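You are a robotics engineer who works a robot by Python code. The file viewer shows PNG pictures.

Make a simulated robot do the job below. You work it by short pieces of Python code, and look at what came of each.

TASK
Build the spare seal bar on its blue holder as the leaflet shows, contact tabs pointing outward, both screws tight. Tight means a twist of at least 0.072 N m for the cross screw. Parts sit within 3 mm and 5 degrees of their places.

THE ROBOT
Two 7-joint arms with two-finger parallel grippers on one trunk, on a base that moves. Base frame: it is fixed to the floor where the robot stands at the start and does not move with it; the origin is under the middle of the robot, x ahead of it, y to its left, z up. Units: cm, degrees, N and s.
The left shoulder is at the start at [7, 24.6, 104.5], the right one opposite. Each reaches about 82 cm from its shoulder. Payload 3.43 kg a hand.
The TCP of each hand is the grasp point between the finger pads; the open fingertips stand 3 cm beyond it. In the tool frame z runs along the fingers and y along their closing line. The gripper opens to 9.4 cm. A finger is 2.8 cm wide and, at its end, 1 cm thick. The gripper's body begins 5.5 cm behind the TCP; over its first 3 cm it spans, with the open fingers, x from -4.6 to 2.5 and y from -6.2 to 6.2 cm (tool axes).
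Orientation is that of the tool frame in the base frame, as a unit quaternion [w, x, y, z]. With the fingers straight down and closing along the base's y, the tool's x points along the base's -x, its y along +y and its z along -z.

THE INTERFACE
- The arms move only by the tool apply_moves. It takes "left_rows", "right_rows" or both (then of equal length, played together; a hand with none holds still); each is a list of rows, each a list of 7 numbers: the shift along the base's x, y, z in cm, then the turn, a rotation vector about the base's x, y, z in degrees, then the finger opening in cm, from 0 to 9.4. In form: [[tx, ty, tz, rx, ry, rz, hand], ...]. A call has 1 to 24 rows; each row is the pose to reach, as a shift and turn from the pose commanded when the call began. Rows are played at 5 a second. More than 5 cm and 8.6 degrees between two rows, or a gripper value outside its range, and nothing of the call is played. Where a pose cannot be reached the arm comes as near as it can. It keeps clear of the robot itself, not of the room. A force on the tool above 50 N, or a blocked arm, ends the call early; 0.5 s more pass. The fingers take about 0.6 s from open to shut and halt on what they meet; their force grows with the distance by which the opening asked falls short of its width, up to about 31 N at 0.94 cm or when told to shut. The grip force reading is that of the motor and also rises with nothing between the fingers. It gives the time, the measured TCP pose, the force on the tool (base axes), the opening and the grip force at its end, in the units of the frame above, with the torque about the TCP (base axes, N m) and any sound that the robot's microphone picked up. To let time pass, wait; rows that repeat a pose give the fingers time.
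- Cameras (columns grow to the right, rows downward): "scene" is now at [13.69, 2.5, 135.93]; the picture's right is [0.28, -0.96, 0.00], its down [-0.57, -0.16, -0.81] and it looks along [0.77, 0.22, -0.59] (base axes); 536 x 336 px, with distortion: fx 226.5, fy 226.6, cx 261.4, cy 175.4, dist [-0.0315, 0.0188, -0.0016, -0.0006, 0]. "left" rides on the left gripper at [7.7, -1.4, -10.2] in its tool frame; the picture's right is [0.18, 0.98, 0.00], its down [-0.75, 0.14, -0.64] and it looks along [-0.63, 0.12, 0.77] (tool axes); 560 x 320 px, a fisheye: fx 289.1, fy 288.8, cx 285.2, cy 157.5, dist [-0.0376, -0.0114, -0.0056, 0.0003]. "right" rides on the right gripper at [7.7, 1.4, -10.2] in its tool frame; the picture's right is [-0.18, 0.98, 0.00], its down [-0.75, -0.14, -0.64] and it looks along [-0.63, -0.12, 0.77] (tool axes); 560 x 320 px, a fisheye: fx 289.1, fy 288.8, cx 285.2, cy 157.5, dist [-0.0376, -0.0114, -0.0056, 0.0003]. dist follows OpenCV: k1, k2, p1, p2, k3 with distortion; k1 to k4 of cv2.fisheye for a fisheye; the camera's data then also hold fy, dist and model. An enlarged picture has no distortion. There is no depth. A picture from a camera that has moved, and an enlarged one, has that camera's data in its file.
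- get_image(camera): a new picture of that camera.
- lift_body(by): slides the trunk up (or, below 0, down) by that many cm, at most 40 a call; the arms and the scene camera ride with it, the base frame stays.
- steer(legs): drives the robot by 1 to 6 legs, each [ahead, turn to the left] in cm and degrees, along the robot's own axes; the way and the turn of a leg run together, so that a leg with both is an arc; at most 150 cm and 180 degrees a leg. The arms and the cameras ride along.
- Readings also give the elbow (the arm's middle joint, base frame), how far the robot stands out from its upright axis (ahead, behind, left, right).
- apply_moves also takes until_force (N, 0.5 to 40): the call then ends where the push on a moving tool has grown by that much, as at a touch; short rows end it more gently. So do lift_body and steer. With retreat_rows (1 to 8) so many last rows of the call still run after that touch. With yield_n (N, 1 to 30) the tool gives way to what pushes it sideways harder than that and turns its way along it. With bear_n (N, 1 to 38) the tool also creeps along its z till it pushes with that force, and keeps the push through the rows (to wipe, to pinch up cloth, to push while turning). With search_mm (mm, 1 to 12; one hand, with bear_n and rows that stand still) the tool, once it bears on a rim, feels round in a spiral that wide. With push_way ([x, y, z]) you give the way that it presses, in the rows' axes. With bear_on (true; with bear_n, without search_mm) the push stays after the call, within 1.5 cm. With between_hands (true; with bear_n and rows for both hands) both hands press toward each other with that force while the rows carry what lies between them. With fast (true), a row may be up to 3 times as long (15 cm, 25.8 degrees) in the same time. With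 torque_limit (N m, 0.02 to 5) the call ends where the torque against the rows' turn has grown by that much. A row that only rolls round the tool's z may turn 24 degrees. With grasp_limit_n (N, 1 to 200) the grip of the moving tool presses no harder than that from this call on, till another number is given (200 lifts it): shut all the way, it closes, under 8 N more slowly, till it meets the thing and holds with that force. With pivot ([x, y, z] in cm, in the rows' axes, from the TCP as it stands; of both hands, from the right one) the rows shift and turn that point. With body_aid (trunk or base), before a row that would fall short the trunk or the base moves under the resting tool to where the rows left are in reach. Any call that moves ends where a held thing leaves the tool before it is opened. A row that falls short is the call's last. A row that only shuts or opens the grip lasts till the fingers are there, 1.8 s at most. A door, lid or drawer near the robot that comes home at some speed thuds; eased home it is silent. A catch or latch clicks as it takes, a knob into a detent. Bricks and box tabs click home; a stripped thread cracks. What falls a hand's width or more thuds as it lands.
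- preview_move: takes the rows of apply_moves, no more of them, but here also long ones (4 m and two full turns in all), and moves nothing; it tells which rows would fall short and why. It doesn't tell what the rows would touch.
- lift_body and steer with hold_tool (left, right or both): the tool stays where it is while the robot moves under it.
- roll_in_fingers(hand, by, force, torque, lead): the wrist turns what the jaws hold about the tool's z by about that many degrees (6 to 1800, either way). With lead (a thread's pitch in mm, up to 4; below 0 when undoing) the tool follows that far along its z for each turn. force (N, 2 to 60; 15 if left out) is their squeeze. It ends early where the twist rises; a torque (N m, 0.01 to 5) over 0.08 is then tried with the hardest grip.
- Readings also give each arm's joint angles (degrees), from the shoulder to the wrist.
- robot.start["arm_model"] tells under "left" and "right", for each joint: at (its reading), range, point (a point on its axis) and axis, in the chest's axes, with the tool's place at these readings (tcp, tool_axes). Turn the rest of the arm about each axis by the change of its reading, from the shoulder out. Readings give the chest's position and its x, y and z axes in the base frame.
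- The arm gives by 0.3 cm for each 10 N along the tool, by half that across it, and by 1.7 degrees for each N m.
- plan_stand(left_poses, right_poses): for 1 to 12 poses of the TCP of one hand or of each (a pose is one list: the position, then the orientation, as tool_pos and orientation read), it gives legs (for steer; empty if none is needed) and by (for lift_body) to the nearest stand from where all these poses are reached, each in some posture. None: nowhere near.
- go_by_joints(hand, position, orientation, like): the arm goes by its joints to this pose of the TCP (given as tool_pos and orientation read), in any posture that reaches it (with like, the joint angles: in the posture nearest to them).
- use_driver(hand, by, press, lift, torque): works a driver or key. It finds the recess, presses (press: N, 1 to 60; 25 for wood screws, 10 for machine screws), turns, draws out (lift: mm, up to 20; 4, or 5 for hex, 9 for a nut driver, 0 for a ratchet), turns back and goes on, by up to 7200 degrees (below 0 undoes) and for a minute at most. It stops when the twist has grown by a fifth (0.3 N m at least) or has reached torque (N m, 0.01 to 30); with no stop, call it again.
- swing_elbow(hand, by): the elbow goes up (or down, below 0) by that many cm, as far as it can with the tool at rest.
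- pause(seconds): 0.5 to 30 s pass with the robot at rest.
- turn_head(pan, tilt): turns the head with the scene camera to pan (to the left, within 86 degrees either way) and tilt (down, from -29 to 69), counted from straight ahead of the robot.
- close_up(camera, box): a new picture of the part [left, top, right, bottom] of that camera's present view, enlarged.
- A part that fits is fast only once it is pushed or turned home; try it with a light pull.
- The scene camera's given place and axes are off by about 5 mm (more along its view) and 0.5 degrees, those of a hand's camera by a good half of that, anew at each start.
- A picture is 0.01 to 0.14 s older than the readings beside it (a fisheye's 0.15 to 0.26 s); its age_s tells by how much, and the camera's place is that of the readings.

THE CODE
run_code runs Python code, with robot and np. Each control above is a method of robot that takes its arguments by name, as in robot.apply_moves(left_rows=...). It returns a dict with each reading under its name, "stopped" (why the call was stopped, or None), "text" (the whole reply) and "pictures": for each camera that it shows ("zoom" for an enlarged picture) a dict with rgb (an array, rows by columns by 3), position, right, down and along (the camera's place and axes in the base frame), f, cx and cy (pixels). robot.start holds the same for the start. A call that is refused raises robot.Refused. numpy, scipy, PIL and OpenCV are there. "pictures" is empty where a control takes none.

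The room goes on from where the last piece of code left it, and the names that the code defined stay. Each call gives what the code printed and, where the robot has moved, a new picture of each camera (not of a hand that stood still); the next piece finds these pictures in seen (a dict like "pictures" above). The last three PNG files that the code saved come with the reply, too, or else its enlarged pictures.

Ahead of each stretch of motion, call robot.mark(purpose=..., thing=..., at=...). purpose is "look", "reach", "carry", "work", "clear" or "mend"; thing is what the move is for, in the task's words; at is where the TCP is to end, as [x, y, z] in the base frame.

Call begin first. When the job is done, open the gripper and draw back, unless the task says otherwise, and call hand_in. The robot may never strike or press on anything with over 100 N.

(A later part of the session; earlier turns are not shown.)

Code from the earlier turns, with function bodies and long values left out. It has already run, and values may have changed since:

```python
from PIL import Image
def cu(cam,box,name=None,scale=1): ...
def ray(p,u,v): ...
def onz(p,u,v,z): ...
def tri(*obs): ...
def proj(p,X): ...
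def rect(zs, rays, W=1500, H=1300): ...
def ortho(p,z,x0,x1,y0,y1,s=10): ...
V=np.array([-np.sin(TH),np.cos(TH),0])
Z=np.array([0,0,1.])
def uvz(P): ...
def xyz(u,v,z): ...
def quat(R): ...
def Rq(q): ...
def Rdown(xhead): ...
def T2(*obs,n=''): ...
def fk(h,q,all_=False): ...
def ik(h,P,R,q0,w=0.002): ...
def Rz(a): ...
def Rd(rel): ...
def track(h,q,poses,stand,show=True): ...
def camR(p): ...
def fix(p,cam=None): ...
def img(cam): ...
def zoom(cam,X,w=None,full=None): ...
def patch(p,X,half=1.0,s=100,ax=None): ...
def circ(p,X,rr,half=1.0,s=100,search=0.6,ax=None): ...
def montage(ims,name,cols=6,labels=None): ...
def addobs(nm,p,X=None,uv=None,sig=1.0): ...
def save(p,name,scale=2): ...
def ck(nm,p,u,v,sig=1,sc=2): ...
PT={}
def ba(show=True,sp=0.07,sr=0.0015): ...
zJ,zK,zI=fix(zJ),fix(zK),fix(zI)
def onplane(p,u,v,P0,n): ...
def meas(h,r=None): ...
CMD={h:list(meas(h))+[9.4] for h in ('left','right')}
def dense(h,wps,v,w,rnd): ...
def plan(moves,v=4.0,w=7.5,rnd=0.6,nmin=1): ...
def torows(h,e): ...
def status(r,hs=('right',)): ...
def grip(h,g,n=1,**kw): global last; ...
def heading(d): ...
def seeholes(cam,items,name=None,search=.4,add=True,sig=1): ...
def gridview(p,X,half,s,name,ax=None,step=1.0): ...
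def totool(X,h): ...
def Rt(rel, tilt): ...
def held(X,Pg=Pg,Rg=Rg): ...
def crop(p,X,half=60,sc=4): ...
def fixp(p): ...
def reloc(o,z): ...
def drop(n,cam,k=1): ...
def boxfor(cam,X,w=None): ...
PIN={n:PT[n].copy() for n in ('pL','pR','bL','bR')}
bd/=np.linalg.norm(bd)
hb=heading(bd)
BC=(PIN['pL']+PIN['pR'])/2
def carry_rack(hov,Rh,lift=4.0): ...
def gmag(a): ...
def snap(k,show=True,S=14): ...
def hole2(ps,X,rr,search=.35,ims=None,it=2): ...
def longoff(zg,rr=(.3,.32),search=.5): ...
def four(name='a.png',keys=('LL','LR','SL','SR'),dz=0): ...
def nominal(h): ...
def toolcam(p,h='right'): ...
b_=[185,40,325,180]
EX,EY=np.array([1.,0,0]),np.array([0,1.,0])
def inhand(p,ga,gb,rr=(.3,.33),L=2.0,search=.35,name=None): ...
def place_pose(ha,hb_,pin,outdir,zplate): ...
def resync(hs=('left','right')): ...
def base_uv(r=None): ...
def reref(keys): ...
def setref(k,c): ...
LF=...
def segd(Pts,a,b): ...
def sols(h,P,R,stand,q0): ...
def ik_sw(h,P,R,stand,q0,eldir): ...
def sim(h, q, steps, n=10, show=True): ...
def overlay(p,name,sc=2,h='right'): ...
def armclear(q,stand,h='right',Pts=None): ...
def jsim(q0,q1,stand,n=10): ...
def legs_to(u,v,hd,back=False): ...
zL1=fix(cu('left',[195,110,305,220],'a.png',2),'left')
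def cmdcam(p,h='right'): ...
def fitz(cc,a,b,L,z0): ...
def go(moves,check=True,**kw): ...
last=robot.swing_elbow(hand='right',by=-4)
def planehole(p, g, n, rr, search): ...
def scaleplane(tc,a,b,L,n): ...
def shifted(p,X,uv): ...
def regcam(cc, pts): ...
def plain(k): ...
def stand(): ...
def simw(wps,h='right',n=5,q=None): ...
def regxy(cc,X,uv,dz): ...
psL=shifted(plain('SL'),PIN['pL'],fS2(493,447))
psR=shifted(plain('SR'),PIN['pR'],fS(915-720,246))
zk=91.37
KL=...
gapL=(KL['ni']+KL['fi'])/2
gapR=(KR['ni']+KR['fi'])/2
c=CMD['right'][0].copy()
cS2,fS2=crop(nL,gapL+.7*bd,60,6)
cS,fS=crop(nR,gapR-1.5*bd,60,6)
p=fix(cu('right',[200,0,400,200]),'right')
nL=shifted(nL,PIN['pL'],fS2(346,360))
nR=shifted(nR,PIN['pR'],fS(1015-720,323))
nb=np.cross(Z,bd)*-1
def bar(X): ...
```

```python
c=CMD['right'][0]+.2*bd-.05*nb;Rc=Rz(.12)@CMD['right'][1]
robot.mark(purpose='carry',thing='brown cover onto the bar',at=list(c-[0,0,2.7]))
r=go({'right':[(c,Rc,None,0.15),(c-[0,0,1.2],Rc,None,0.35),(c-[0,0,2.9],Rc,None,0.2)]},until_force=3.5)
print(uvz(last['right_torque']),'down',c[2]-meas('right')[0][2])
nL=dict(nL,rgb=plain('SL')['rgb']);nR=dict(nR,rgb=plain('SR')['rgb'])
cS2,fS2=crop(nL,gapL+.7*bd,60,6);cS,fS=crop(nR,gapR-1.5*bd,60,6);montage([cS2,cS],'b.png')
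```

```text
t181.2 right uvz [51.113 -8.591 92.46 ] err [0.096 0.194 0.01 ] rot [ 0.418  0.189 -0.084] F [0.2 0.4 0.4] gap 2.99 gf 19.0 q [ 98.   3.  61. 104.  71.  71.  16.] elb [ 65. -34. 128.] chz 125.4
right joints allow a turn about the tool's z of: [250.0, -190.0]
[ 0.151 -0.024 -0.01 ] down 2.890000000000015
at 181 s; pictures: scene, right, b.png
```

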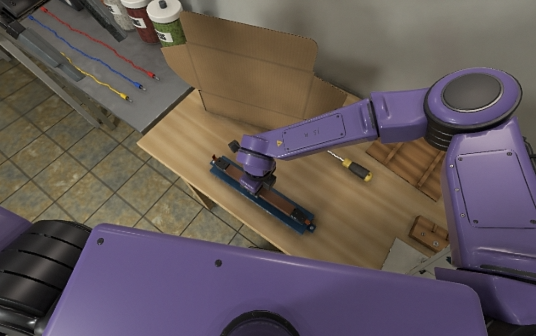

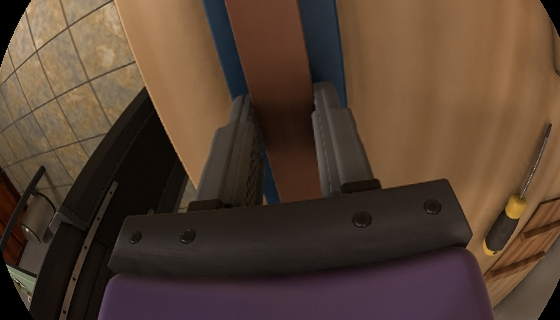

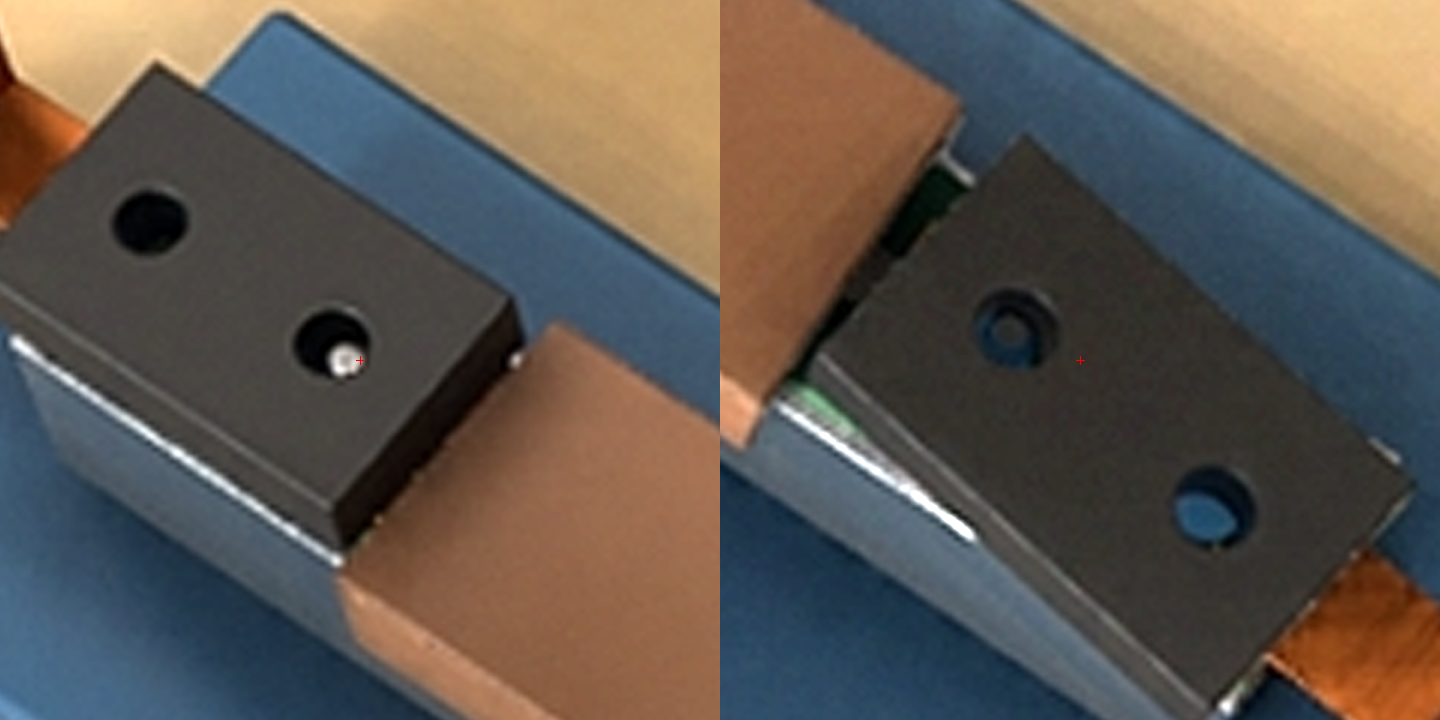

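```python
def barpt(a,b,z): return np.r_[(BC+a*nb+b*bd)[:2],z]
c=CMD['right'][0].copy()
robot.mark(purpose='clear',thing='brown cover',at=list(c))
r=grip('right',3.8)
pre=barpt(0,-17.9,96.6)
robot.mark(purpose='mend',thing='right contact tab and block, turned by the cover',at=list(pre))
r=go({'right':[(c+[0,0,3.2],None,3.8,1.8),(barpt(0,-10,97.3),Rd(hb),3.2),(pre,Rd(hb),2.8,2.5)]})
zT=fix(cu('right',[205,0,355,150],'a.png',2),'right')
nL=dict(nL,rgb=plain('SL')['rgb']);nR=dict(nR,rgb=plain('SR')['rgb'])
cS2,fS2=crop(nL,gapL+.7*bd,60,6);cS,fS=crop(nR,gapR-1.5*bd,60,6);montage([cS2,cS],'b.png')
zL2=zoom('left',PIN['pR']+[0,0,.3]);cL,fL=crop(zL2,PIN['pR']-bd,100,5);Image.fromarray(cL).save('c.png')
```

```text
t181.8 right uvz [51.098 -8.671 92.41 ] err [ 0.081  0.115 -0.04 ] rot [ 0.094 -0.209 -0.084] F [ 0.3 -1.  -1.3] gap 3.83 gf 0.1 q [ 98.   3.  61. 104.  71.  71.  16.] elb [ 65. -34. 128.] chz 125.4
right joints allow a turn about the tool's z of: [250.0, -190.0]
t184.4 right uvz [ 50.828 -26.918  96.57 ] err [ 0.06  -0.034 -0.03 ] rot [-0.057 -0.152  0.036] F [0.3 0.2 0.3] gap 2.85 gf 0.1 q [112.  34.  50. 143.  60.  70.  23.] elb [ 67. -50. 133.] chz 125.4
right joints allow a turn about the tool's z of: [230.0, -210.0]
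at 184 s; pictures: scene, right, a.png, b.png, c.png
```

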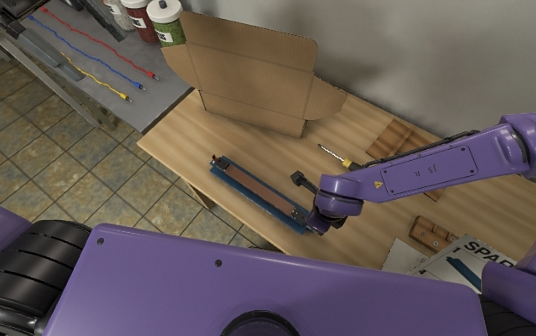

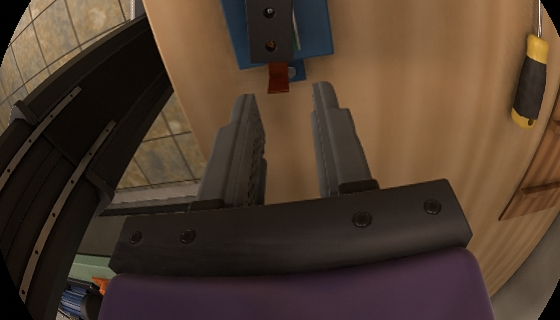

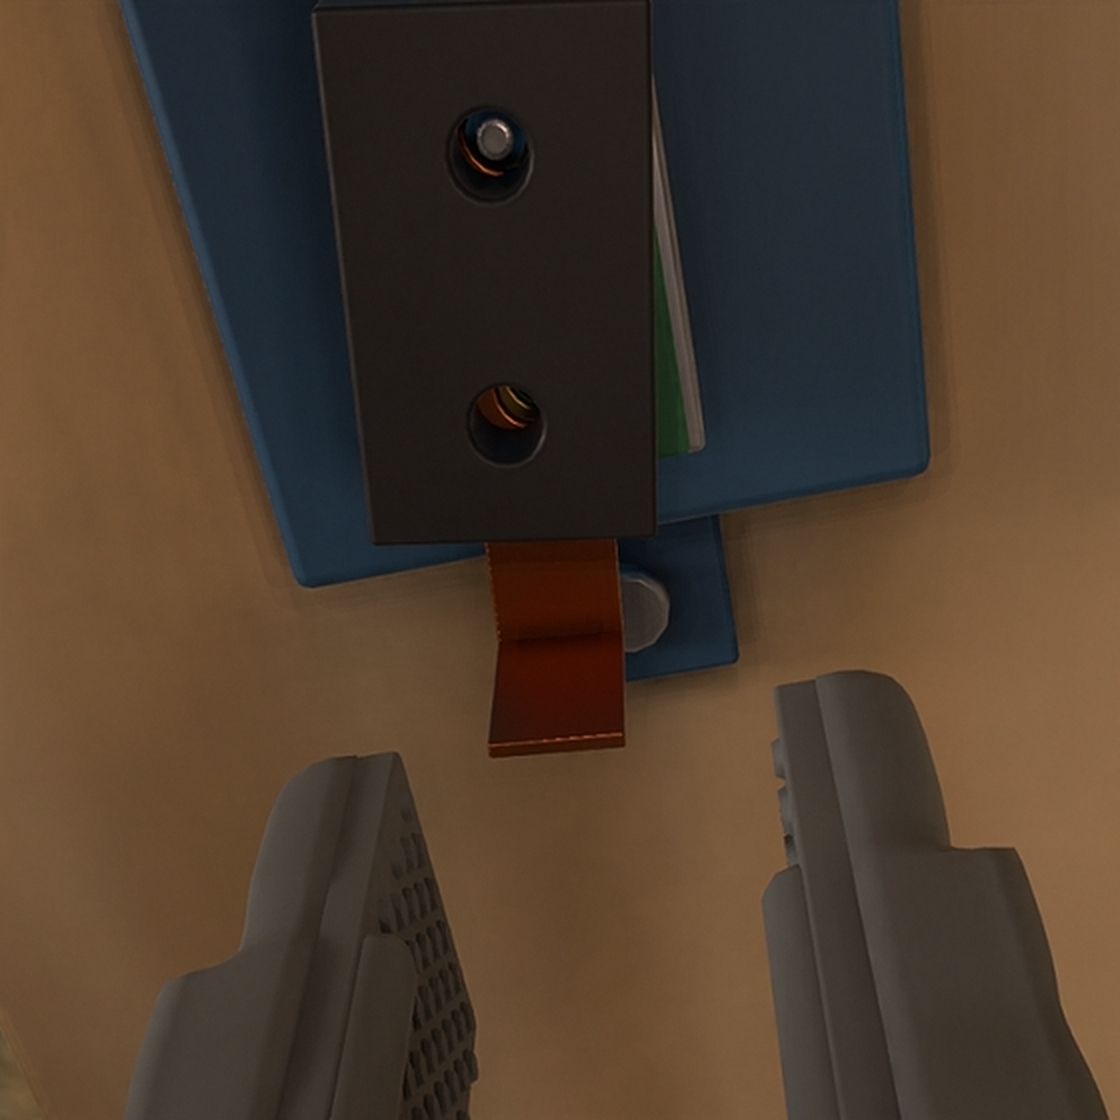

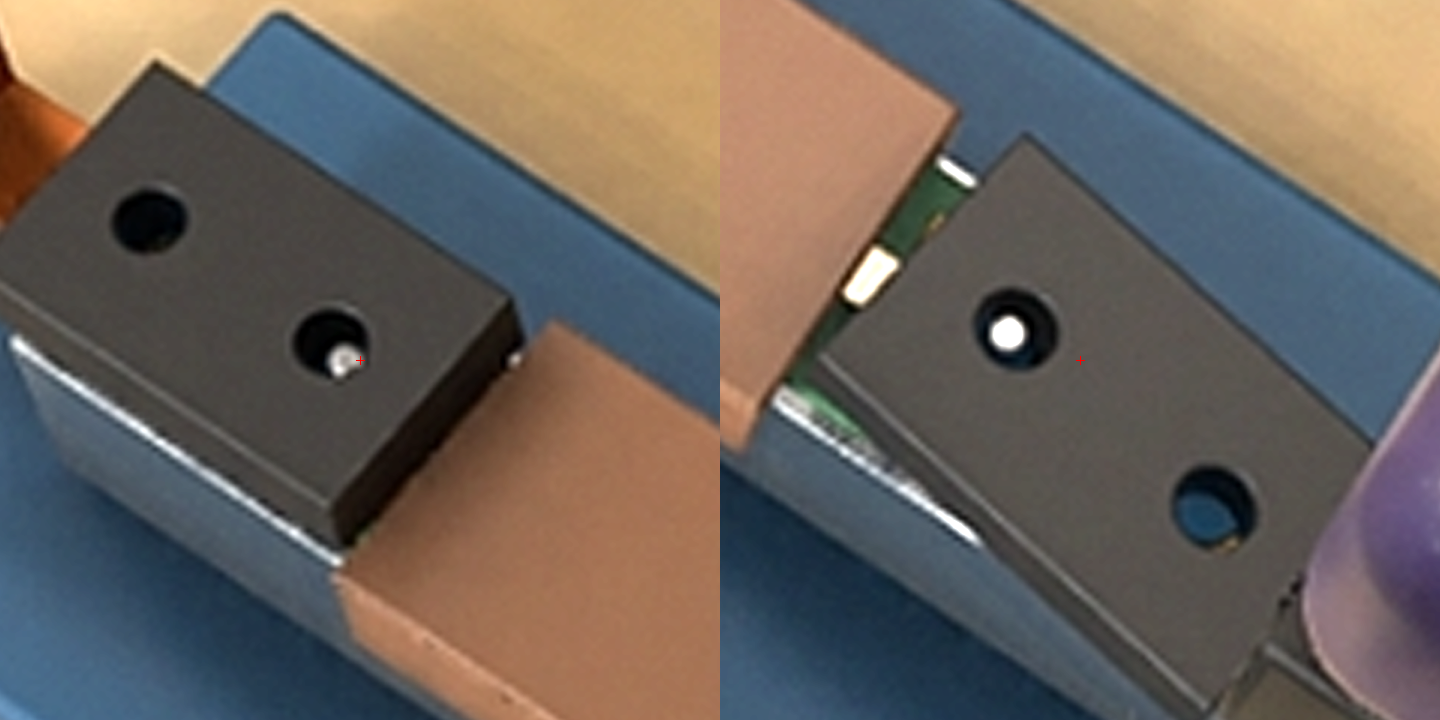

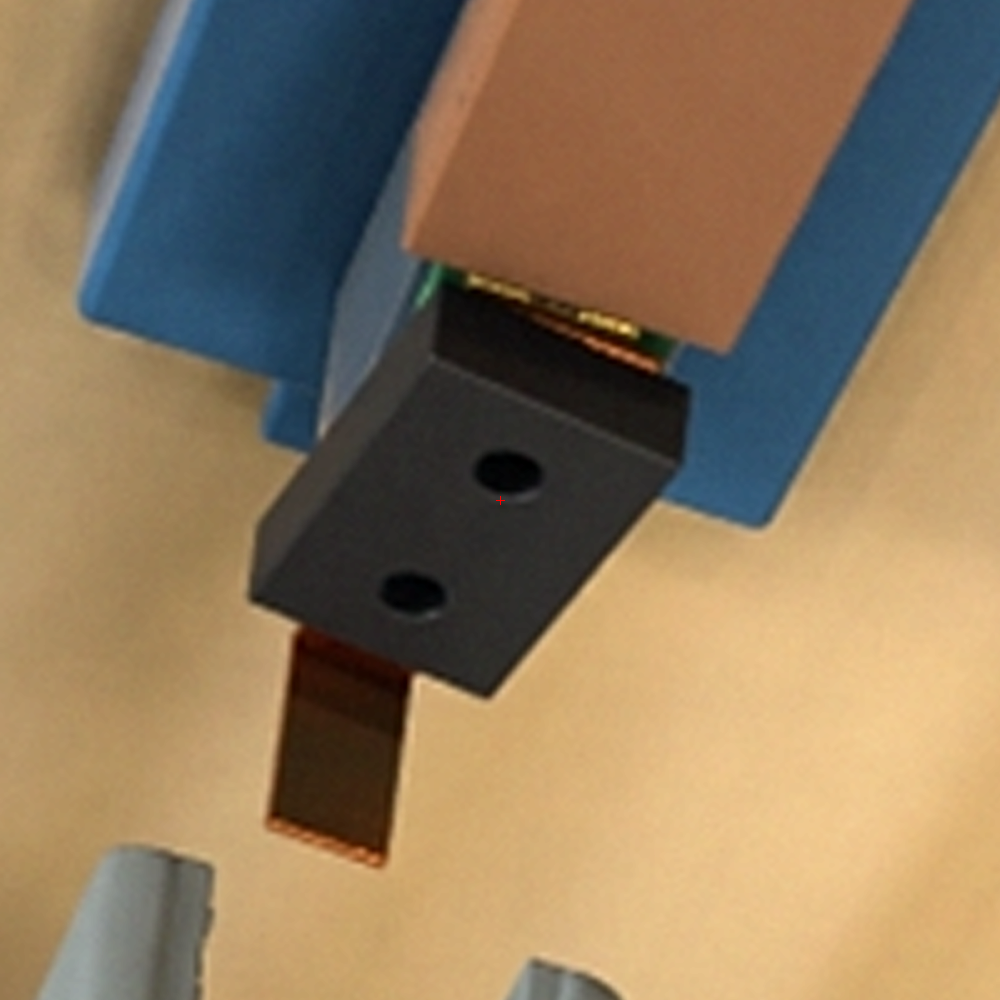

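```python
cc0=cmdcam(zT)
for dz in (.1,.25):
    c2=regxy(cc0,PIN['pR'],(493/2,137/2),dz)
    f=lambda u,v,z:bar(onz(c2,u/2,v/2,z))
    print('holes',f(490,154,zk),f(507,424,zk),'corners',f(312,13,zk),f(652,4,zk),f(373,544,zk),f(658,535,zk))
    print('upright',f(489,750,92.5),f(625,740,92.5),'bar corner',f(705,449,90.1),'bar edge',f(655,75,90.1),'holder',f(301,586,87.7),f(928,472,87.7))
a,e=tri((c2,507/2,424/2),(shifted(zL2,onz(c2,490/2,154/2,zk),fL(508,474)),*fL(412,595)));print(bar(a),e)
```

```text
cam shift [0.044 0.021 0.1  ]
holes [ -0.025 -12.984  91.37 ] [ -0.328 -14.953  91.37 ] corners [ -1.094 -11.858  91.37 ] [  1.342 -12.254  91.37 ] [ -1.684 -15.728  91.37 ] [  0.749 -16.098  91.37 ]
upright [ -0.946 -17.257  92.5  ] [  0.227 -17.377  92.5  ] bar corner [  1.239 -15.884  90.1  ] bar edge [  1.279 -12.905  90.1  ] holder [ -3.308 -17.346  87.7  ] [  3.458 -17.353  87.7  ]
cam shift [0.058 0.047 0.25 ]
holes [ -0.026 -12.985  91.37 ] [ -0.332 -14.973  91.37 ] corners [ -1.105 -11.848  91.37 ] [  1.355 -12.248  91.37 ] [ -1.701 -15.756  91.37 ] [  0.756 -16.129  91.37 ]
upright [ -0.957 -17.305  92.5  ] [  0.228 -17.426  92.5  ] bar corner [  1.251 -15.909  90.1  ] bar edge [  1.291 -12.903  90.1  ] holder [ -3.331 -17.375  87.7  ] [  3.487 -17.383  87.7  ]
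[ -0.33  -14.977  91.355] [0.003, 0.003]
at 184 s; pictures: none, as the robot has not moved
```

```python
sh=np.array([0,0,0.])+xyz(.055,.047,.25)
G=barpt(0,-17.9,94.3)-sh
robot.mark(purpose='mend',thing='right contact tab',at=list(G))
r=go({'right':[(G,None,2.8,1.2)]})
r=grip('right',0,grasp_limit_n=5)
zT=fix(cu('right',[205,0,355,150],'a.png',2),'right')
```

```text
t185.8 right uvz [ 50.711 -26.87   93.91 ] err [-0.002  0.061 -0.14 ] rot [-0.057 -0.152  0.036] F [-0.7  0.4  0.6] gap 2.85 gf 0.1 q [108.  31.  48. 141.  55.  68.  26.] elb [ 68. -49. 131.] chz 125.4
right joints allow a turn about the tool's z of: [240.0, -220.0]
t187.4 right uvz [ 50.708 -27.012  93.93 ] err [-0.005 -0.081 -0.12 ] rot [-0.209 -0.094  0.036] F [0.4 0.8 0.6] gap 1.16 gf 6.9 q [108.  31.  48. 141.  55.  68.  26.] elb [ 68. -49. 131.] chz 125.4
right joints allow a turn about the tool's z of: [240.0, -220.0]
at 187 s; pictures: scene, right, a.png
```

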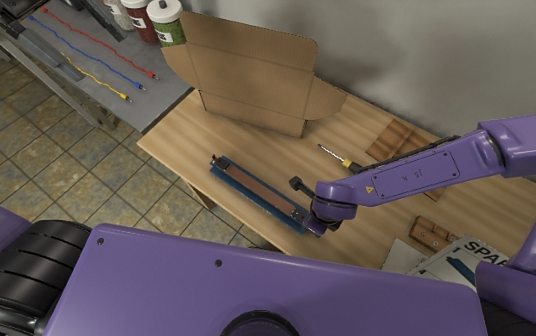

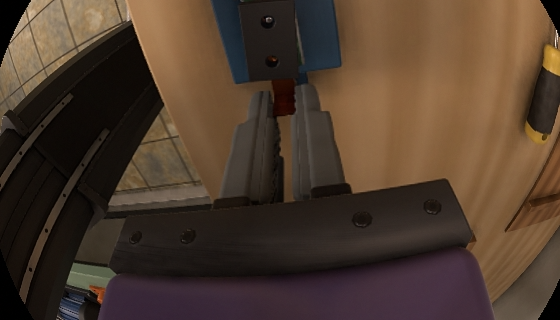

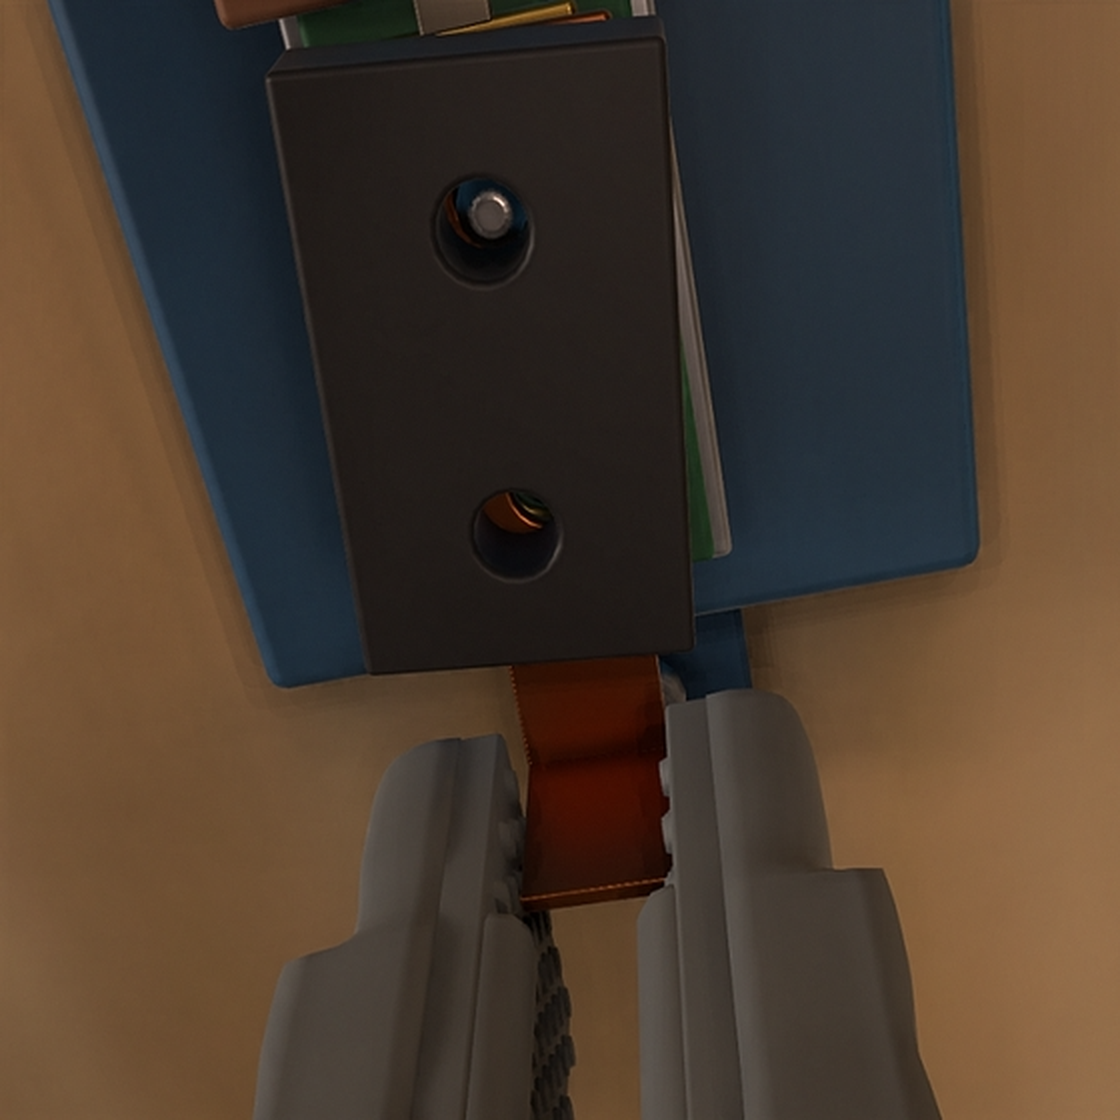

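```python
c2=regxy(cmdcam(zT),PIN['pR'],(489/2,214/2),.25)
f=lambda u,v,z:bar(onz(c2,u/2,v/2,z))
print('holes',f(483,231,zk),f(517,535,zk),'corners',f(266,75,zk),f(665,36,zk),f(368,674,zk),f(696,646,zk))
print('tongue',(f(511,667,90.5)+f(659,657,90.5))/2,'upright near',f(522,903,92.5),'bar corner',f(732,554,90.1),'bar edges',f(277,22,90.1),f(657,5,90.1))
print('tab inner far corner',f(609,17,90.54),'ribbon far corner',f(576,10,90.41),'cover',f(214,20,90.6))
```

```text
cam shift [0.009 0.091 0.25 ]
holes [ -0.036 -12.96   91.37 ] [ -0.246 -14.975  91.37 ] corners [ -1.172 -11.843  91.37 ] [  1.315 -12.093  91.37 ] [ -1.597 -15.821  91.37 ] [  0.907 -16.053  91.37 ]
tongue [ -0.03  -16.416  90.5  ] upright near [ -0.677 -17.354  92.5  ] bar corner [  1.267 -15.906  90.1  ] bar edges [ -1.248 -11.721  90.1  ] [  1.29  -12.094  90.1  ]
tab inner far corner [  0.972 -12.043  90.54 ] ribbon far corner [  0.762 -11.982  90.41 ] cover [ -1.559 -11.581  90.6  ]
at 187 s; pictures: none, as the robot has not moved
```

```python
sh=xyz(.02,.07,.25);c=CMD['right'][0].copy()
G=barpt(0.02,-13.94,93.85)-sh
robot.mark(purpose='mend',thing='right black clamp block',at=list(G))
r=go({'right':[(c+[0,0,.02],None,4.0,.008),(G+[0,0,.3],None,4.0,1.3),(G,None,3.7,.4)]},rnd=.4)
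r=grip('right',0,grasp_limit_n=7)
zT=fix(cu('right',[225,40,345,160],'a.png',2),'right')
```

```text
t190.4 right uvz [ 50.987 -22.984  93.57 ] err [ 0.153  0.011 -0.03 ] rot [ 0.057  0.151 -0.068] F [-0.7  0.4 -0.2] gap 3.73 gf 0.0 q [105.  25.  52. 134.  59.  68.  25.] elb [ 68. -45. 131.] chz 125.4
right joints allow a turn about the tool's z of: [240.0, -210.0]
t191.5 right uvz [ 50.95  -22.965  93.54 ] err [ 0.116  0.03  -0.06 ] rot [ 0.057  0.151 -0.068] F [-0.5 -0.3 -0.9] gap 2.44 gf 7.8 q [105.  25.  52. 134.  59.  68.  25.] elb [ 68. -46. 131.] chz 125.4
right joints allow a turn about the tool's z of: [240.0, -210.0]
at 192 s; pictures: scene, right, a.png
```

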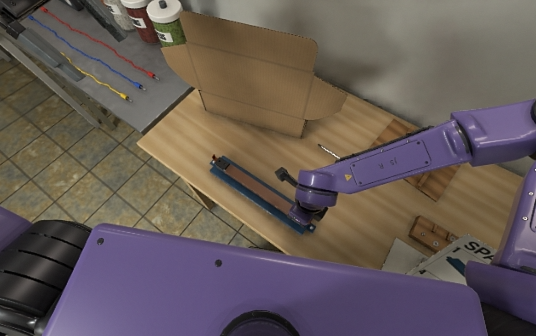

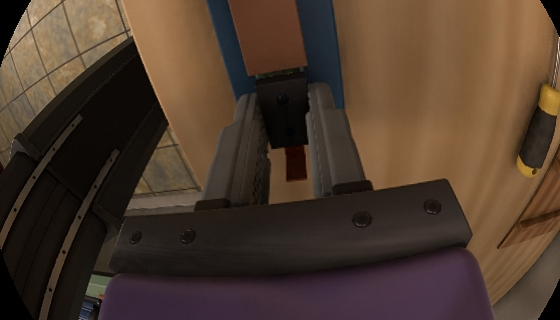

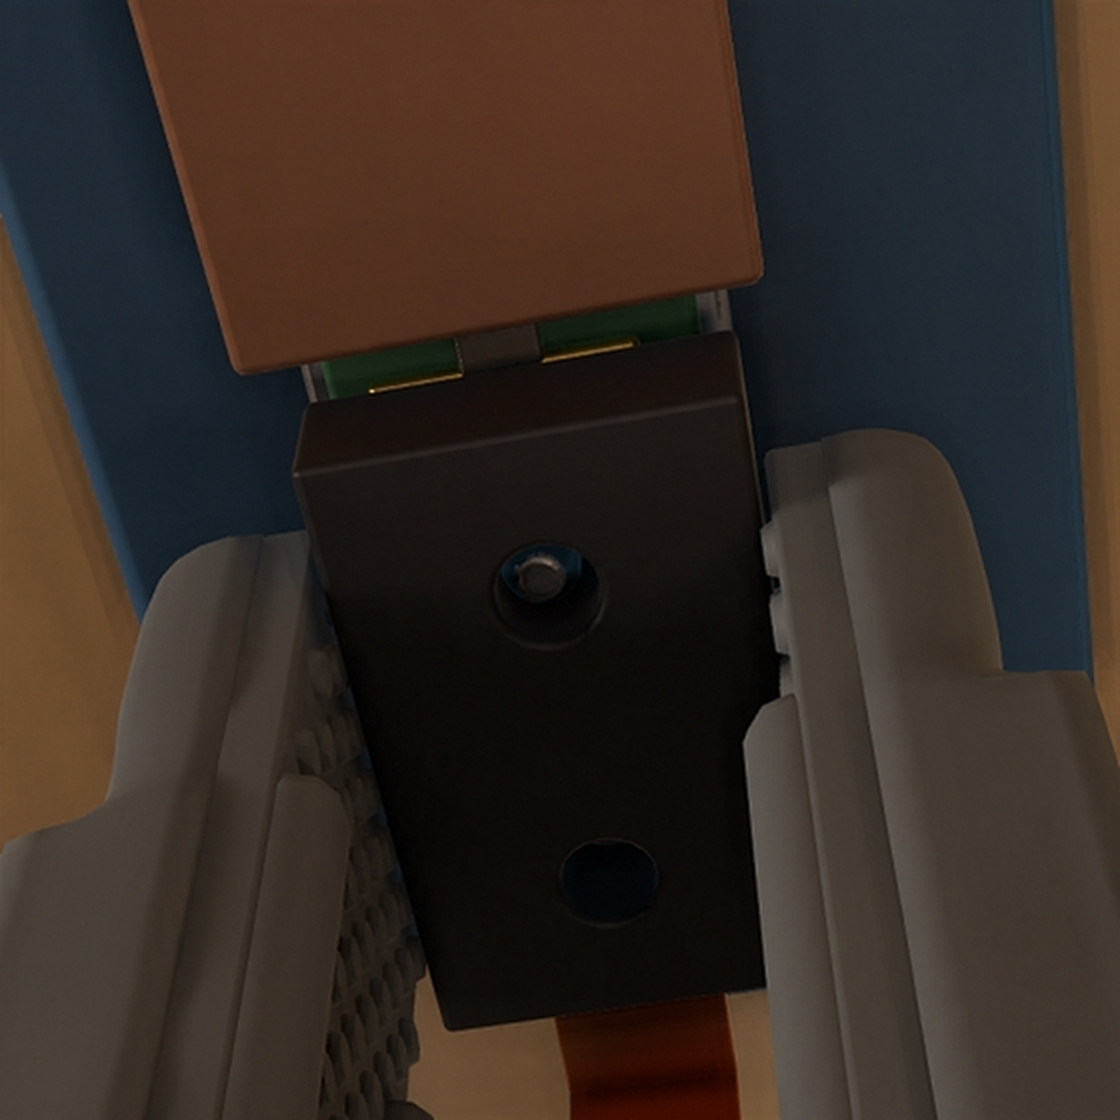

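```python
c2=regxy(cmdcam(zT),PIN['pR'],(540/2,576/2),.2)
f=lambda u,v,z:bar(onz(c2,u/2,v/2,z))
print('holes',f(549,596,zk),f(609,882,zk),'corners',f(292,472,zk),f(743,399,zk))
print('tongue',(f(554,1019,90.5)+f(724,995,90.5))/2,(f(570,1095,90.5)+f(737,1072,90.5))/2,'bar edges',f(300,367,90.1),f(729,290,90.1),'strip',f(323,364,90.25),f(697,296,90.25))
print('ribbon',f(369,391,90.41),f(638,343,90.41),'cover',f(236,373,90.6),f(763,281,90.6),f(128,0,90.6),f(729,0,90.6))
```

```text
cam shift [0.07 0.13 0.2 ]
holes [  0.054 -12.923  91.37 ] [  0.05  -14.931  91.37 ] corners [ -1.19  -11.922  91.37 ] [  1.299 -11.951  91.37 ]
tongue [ -0.025 -16.602  90.5  ] [ -0.036 -17.296  90.5  ] bar edges [ -1.242 -11.864  90.1  ] [  1.296 -11.862  90.1  ] strip [ -1.077 -11.809  90.25 ] [  1.114 -11.802  90.25 ]
ribbon [ -0.826 -11.95   90.41 ] [  0.747 -11.948  90.41 ] cover [ -1.51  -11.629  90.6  ] [  1.493 -11.641  90.6  ] [-1.521 -9.581 90.6  ] [  1.517 -10.144  90.6  ]
at 192 s; pictures: none, as the robot has not moved
```

```python
c=CMD['right'][0].copy()
robot.mark(purpose='clear',thing='right black clamp block',at=list(c))
r=grip('right',3.1)
zIf=fixp(zI);g0=onz(zIf,610/2,508/2,86.1);print('gusset foot',uvz(g0),'top',uvz(onplane(zL1,200/2,445/2,g0,V)),'far gusset',uvz(onz(zL1,465/2,228/2,86.1)))
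gt=onplane(zL1,200/2,445/2,g0,V)
LF=np.r_[LF,[g0+(gt-g0)*t for t in np.linspace(0,1,12)]]
W1=PT['w1'].copy();Rw=Rd(89);pre=np.r_[W1[:2],95.5]
wps=[(c+[0,0,3.5],None,3.1,1.8),(xyz(62,-31,100),Rw,2.6),(xyz(69,-46,100),Rw,2.4),(pre+xyz(1,1.5,2),Rw,2.4),(pre,Rw,2.4,2)]
q=simw(wps+[(np.r_[W1[:2],90.9],Rw)])
for sw in (-60,-45,-30,-15):
    for nm in ('w1','s2'):
        q2,e,e2=ik_sw('right',np.r_[PT[nm][:2],90.9],Rw,stand(),q,sw);print(nm,sw,q2.round(),round(e,2),round(e2,2),armclear(q2,stand()))
```

```text
t192.1 right uvz [ 50.949 -22.951  93.53 ] err [ 0.115  0.044 -0.07 ] rot [ 0.057  0.151 -0.068] F [ 0.6 -0.9 -0.1] gap 3.06 gf 0.1 q [105.  25.  52. 134.  59.  68.  25.] elb [ 68. -46. 131.] chz 125.4
right joints allow a turn about the tool's z of: [240.0, -210.0]
gusset foot [ 61.301 -57.68   86.1  ] top [ 55.53  -57.68  106.149] far gusset [ 60.817 -83.899  86.1  ]
[ 51. -23.  97.] [109.  27.  56. 137.  64.  71.  23.] err 0.00 clear [15.6 10.3 13.5 21.1] elbow [ 68. -47. 133.]
[ 62. -31. 100.] [125.  54.  41. 138.  69.  74. -10.] err 0.00 clear [15.6 11.4 11.3 13.1] elbow [ 64. -61. 134.]
[ 69. -46. 100.] [135. 102.  35. 135.  42. 108. -61.] err 0.00 clear [15.6  4.7  2.4  5.8] elbow [ 51. -74. 120.]
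[ 67. -57.  98.] [117. 126.  53. 134.  33. 111. -87.] err 0.00 clear [15.6  5.7  0.1  3.9] elbow [ 39. -75. 117.]
[ 66. -59.  96.] [116. 130.  52. 133.  32. 107. -89.] err 0.00 clear [15.6 12.8 -1.4  3. ] elbow [ 37. -75. 117.]
[ 66. -59.  91.] [118. 130.  42. 129.  30. 100. -86.] err 0.00 clear [15.6 13.3 -3.   3. ] elbow [ 37. -75. 115.]
w1 -60 [ 45. 112.  94. 129.  62.  60. -58.] 0.0 0.0 (array([15.625, 15.711,  0.848,  3.405]), array([ 46.667, -75.309, 131.383]))
s2 -60 [ 54. 116.  86. 125.  65.  60. -68.] 0.0 0.0 (array([15.625, 16.478,  0.525,  3.898]), array([ 44.243, -75.856, 131.083]))
w1 -45 [ 12. 117. 120. 129.  72.  45. -51.] 0.0 0.0 (array([15.625, 16.142,  2.351,  3.404]), array([ 50.701, -72.407, 136.214]))
s2 -45 [ 23. 118. 109. 125.  77.  46. -62.] 0.0 0.0 (array([15.625, 16.486,  2.188,  3.898]), array([ 48.37 , -73.437, 135.884]))
w1 -30 [-10. 125. 134. 129.  83.  30. -46.] 0.0 0.0 (array([15.625, 16.141,  3.254,  3.404]), array([ 54.657, -68.09 , 139.921]))
s2 -30 [ -2. 124. 125. 125.  90.  31. -60.] 0.0 0.0 (array([15.625, 16.382,  3.305,  3.898]), array([ 52.617, -69.651, 139.568]))
w1 -15 [-24. 136. 141. 129. 100.  16. -47.] 0.0 0.0 (array([15.625, 15.997,  3.818,  3.404]), array([ 58.266, -62.651, 142.251]))
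s2 -15 [-19. 133. 133. 125. 112.  17. -66.] 0.0 0.0 (array([15.625, 16.154,  4.041,  3.898]), array([ 56.694, -64.756, 141.884]))
at 192 s; pictures: scene, right
```

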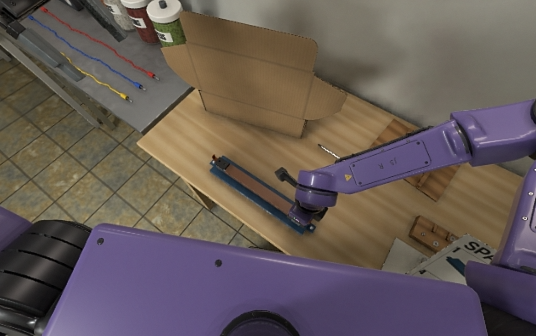

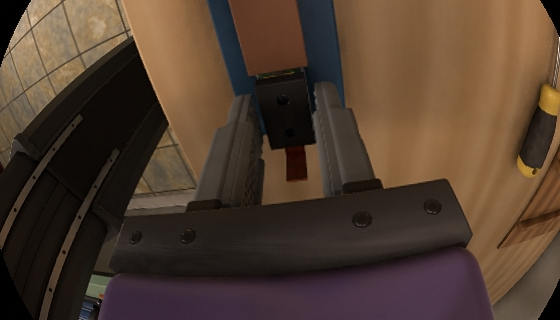

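```python
robot.mark(purpose='reach',thing='first washer',at=list(pre))
r=go({'right':[(c+[0,0,3.5],None,3.1,1.8),(xyz(60,-29,100),Rw,2.6)]})
cS,fS=crop(dict(nR,rgb=plain('SR')['rgb']),gapR-1.5*bd,60,6);Image.fromarray(cS).save('b.png')
last=robot.swing_elbow(hand='right',by=12);status(last)
wps=[(xyz(70,-44,100.5),Rw,2.4),(pre+xyz(1.2,1.5,2),Rw,2.4),(pre,Rw,2.4,2)]
q=simw(wps+[(np.r_[W1[:2],90.9],Rw)])
```

```text
t194.3 right uvz [ 60.022 -29.068  99.98 ] err [ 0.022 -0.068 -0.02 ] rot [0.162 0.199 0.089] F [ 0.  -0.1  0.9] gap 2.86 gf 0.5 q [122.  49.  45. 137.  70.  73.  -4.] elb [ 65. -58. 134.] chz 125.4
right joints allow a turn about the tool's z of: [180.0, -170.0]
t195.7 right uvz [ 60.013 -29.048  99.99 ] err [ 0.013 -0.048 -0.01 ] rot [0.058 0.152 0.193] F [-0.3 -0.5 -0.2] gap 2.68 gf 0.0 q [146.  20.  23. 137. 106.  37.  -3.] elb [ 59. -48. 147.] chz 125.36
[ 70. -44. 100.] [162.  39. -10. 132. 106.  43. -42.] err 0.00 clear [15.6 16.4 10.4  7.3] elbow [ 57. -60. 146.]
[ 67. -57.  98.] [170.  37. -41. 133. 116.  27. -66.] err 0.00 clear [15.6 16.5  6.3  4.1] elbow [ 53. -62. 147.]
[ 66. -59.  96.] [167.  38. -44. 133. 114.  22. -64.] err 0.00 clear [15.6 16.6  4.6  3. ] elbow [ 55. -62. 146.]
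[ 66. -59.  91.] [152.  40. -38. 129. 111.  11. -53.] err 0.00 clear [15.6 15.9  3.9  3. ] elbow [ 59. -61. 143.]
at 196 s; pictures: scene, right, b.png
```

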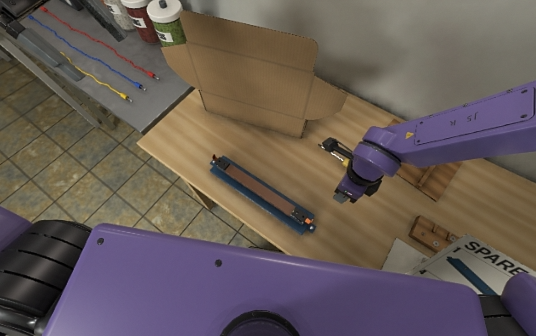

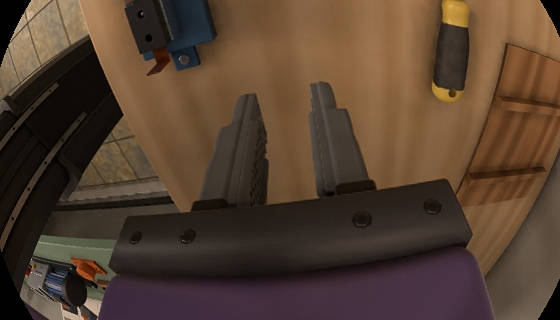

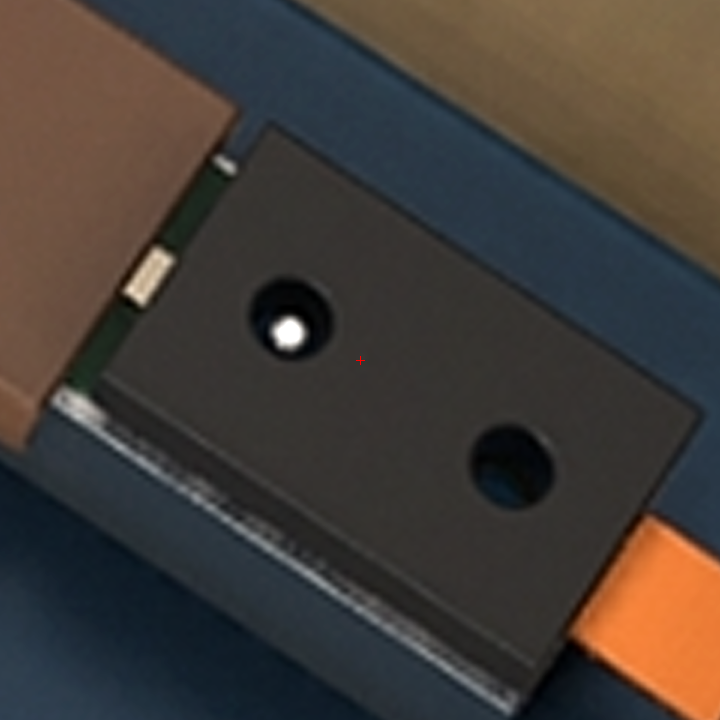

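```python
import inspect
print(wps)
print(uvz(pre))
print({k:np.round(uvz(v),2) for k,v in PT.items()})
```

```text
[(array([ 81.783,  12.146, 100.5  ]), array([[-0.637,  0.771,  0.   ],
       [ 0.771,  0.637,  0.   ],
       [ 0.   ,  0.   , -1.   ]]), 2.4), (array([88.326,  0.613, 97.5  ]), array([[-0.637,  0.771,  0.   ],
       [ 0.771,  0.637,  0.   ],
       [ 0.   ,  0.   , -1.   ]]), 2.4), (array([88.391, -1.306, 95.5  ]), array([[-0.637,  0.771,  0.   ],
       [ 0.771,  0.637,  0.   ],
       [ 0.   ,  0.   , -1.   ]]), 2.4, 2)]
[ 66.263 -58.515  95.5  ]
{'barHL': array([ 99.54, -37.05,  90.21]), 'barHR': array([ 96.99, -53.87,  90.18]), 'barL': array([100.48, -30.61,  90.24]), 'barR': array([ 95.99, -60.29,  90.18]), 'grL': array([ 90.61, -29.04,  87.99]), 'grL2': array([ 90.31, -31.01,  87.99]), 'grR': array([ 86.04, -58.72,  88.  ]), 'grR2': array([ 86.35, -56.75,  88.  ]), 'hpL': array([51.28, -0.54, 89.18]), 'hpR': array([ 51.01, -17.45,  89.09]), 'hsL': array([51.48,  9.74, 86.53]), 'hsR': array([ 50.9 , -27.67,  86.53]), 'ribL': array([ 85.85, -28.08,  88.  ]), 'ribL2': array([ 85.6 , -30.06,  87.93]), 'ribR': array([ 81.3 , -57.73,  87.98]), 'ribR2': array([ 81.61, -55.78,  87.96]), 'tab1a': array([ 83.22, -22.76,  85.93]), 'tab1b': array([ 85.18, -23.09,  85.92]), 'w1': array([ 66.26, -58.51,  87.99]), 'w2': array([ 70.21, -61.98,  88.03]), 'wbA': array([ 71.8 , -52.24,  87.79]), 'wbB': array([ 64.88, -52.11,  87.81]), 'wbC': array([ 71.63, -65.21,  87.86]), 'h1HL': array([51.4 , -0.36, 95.01]), 'h1L': array([51.51,  6.09, 95.  ]), 'bHR': array([ 50.94, -17.43,  90.03]), 'bL': array([51.29,  5.92, 90.08]), 'bR': array([ 50.84, -23.9 ,  90.07]), 'bHL': array([51.2 , -0.54, 90.07]), 'pL': array([51.28,  3.94, 91.14]), 'pR': array([ 50.89, -21.92,  91.08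]), 'k2a': array([ 80.06, -86.82,  86.68]), 'k2b': array([ 80.91, -88.52,  86.75]), 's1': array([ 66.86, -54.68,  88.19]), 's2': array([ 66.71, -62.66,  88.23])}
at 196 s; pictures: none, as the robot has not moved
```

```python
robot.mark(purpose='reach',thing='first washer',at=[float(x) for x in xyz(66.26,-58.5,90.9)])
r=go({'right':wps})
pw=fix(cu('right',b_,'w1a.png',2),'right')
print(pw['rgb'].shape, armclear(last['right_joint angles'],stand()))
```

```text
t198.6 right uvz [ 66.253 -58.524  95.29 ] err [-0.01 -0.01 -0.21] rot [-0.209 -0.094  0.193] F [ 0.6 -0.4  0.2] gap 2.36 gf 0.0 q [164.  37. -42. 133. 119.  20. -66.] elb [ 55. -61. 146.] chz 125.37
right joints allow a turn about the tool's z of: [270.0, -110.0]
(560, 560, 3) (array([15.609, 16.563,  4.876,  3.316]), array([ 55.424, -61.287, 145.856]))
at 199 s; pictures: scene, right, w1a.png
```

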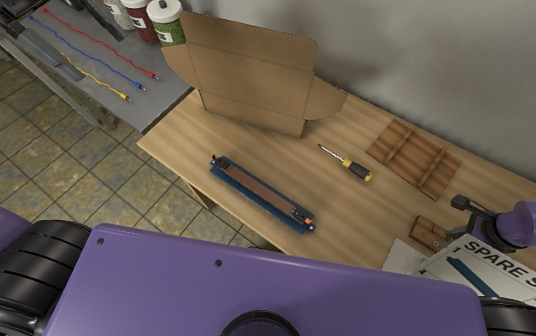

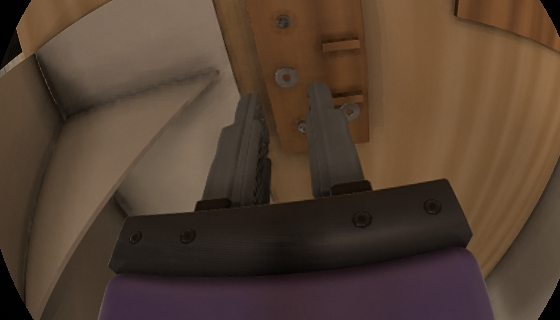

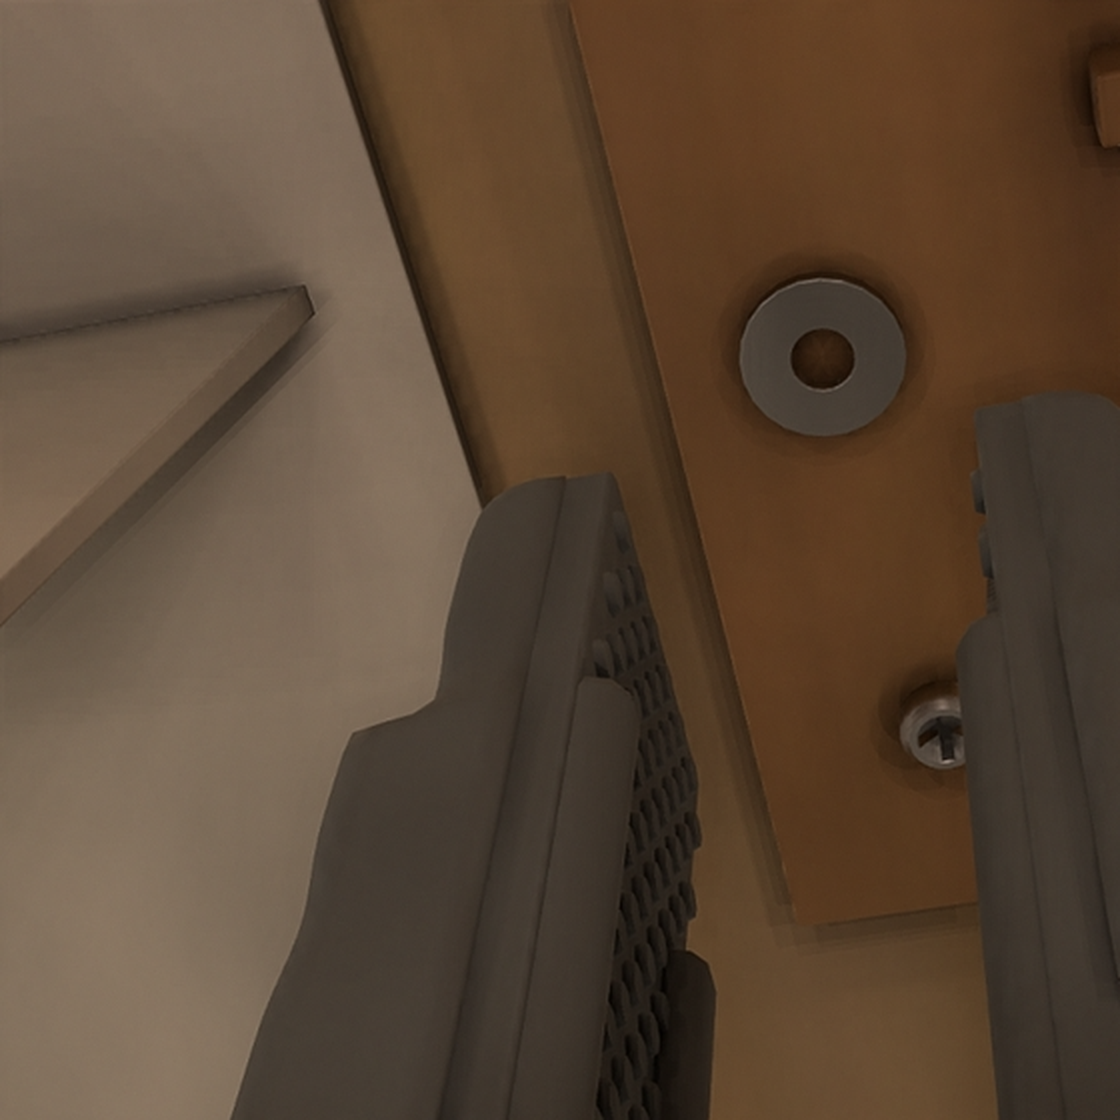

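```python
cc=cmdcam(pw)
for c,n in ((pw,'meas'),(cc,'cmd')):
    for z in (87.9,88.0):
        C=onz(c,411.5,178.5,z);print(n,z,uvz(C),'dia',np.linalg.norm(onz(c,370,178.5,z)-onz(c,453,178.5,z)),np.linalg.norm(onz(c,411,139,z)-onz(c,411,218,z)),'hole',np.linalg.norm(onz(c,395.5,179.5,z)-onz(c,427,179.5,z)))
    print('s2',uvz(onz(c,941/2,738/2,88.2)))
ps=fix(cu('right',[255,0,348,93],'s1a.png',2),'right')
```

```text
meas 87.9 [ 66.405 -58.475  87.9  ] dia 1.480627305528384 1.4872985039213462 hole 0.5622936924430587
meas 88.0 [ 66.414 -58.43   88.   ] dia 1.4722017298371262 1.4788349654782262 hole 0.5590939351181013
s2 [ 66.812 -62.521  88.2  ]
cmd 87.9 [ 66.204 -58.647  87.9  ] dia 1.4981521644172535 1.5033040867434395 hole 0.5689482111758897
cmd 88.0 [ 66.212 -58.603  88.   ] dia 1.4897355792238967 1.4948585581662226 hole 0.5657518729108687
s2 [ 66.601 -62.739  88.2  ]
at 199 s; pictures: s1a.png
```

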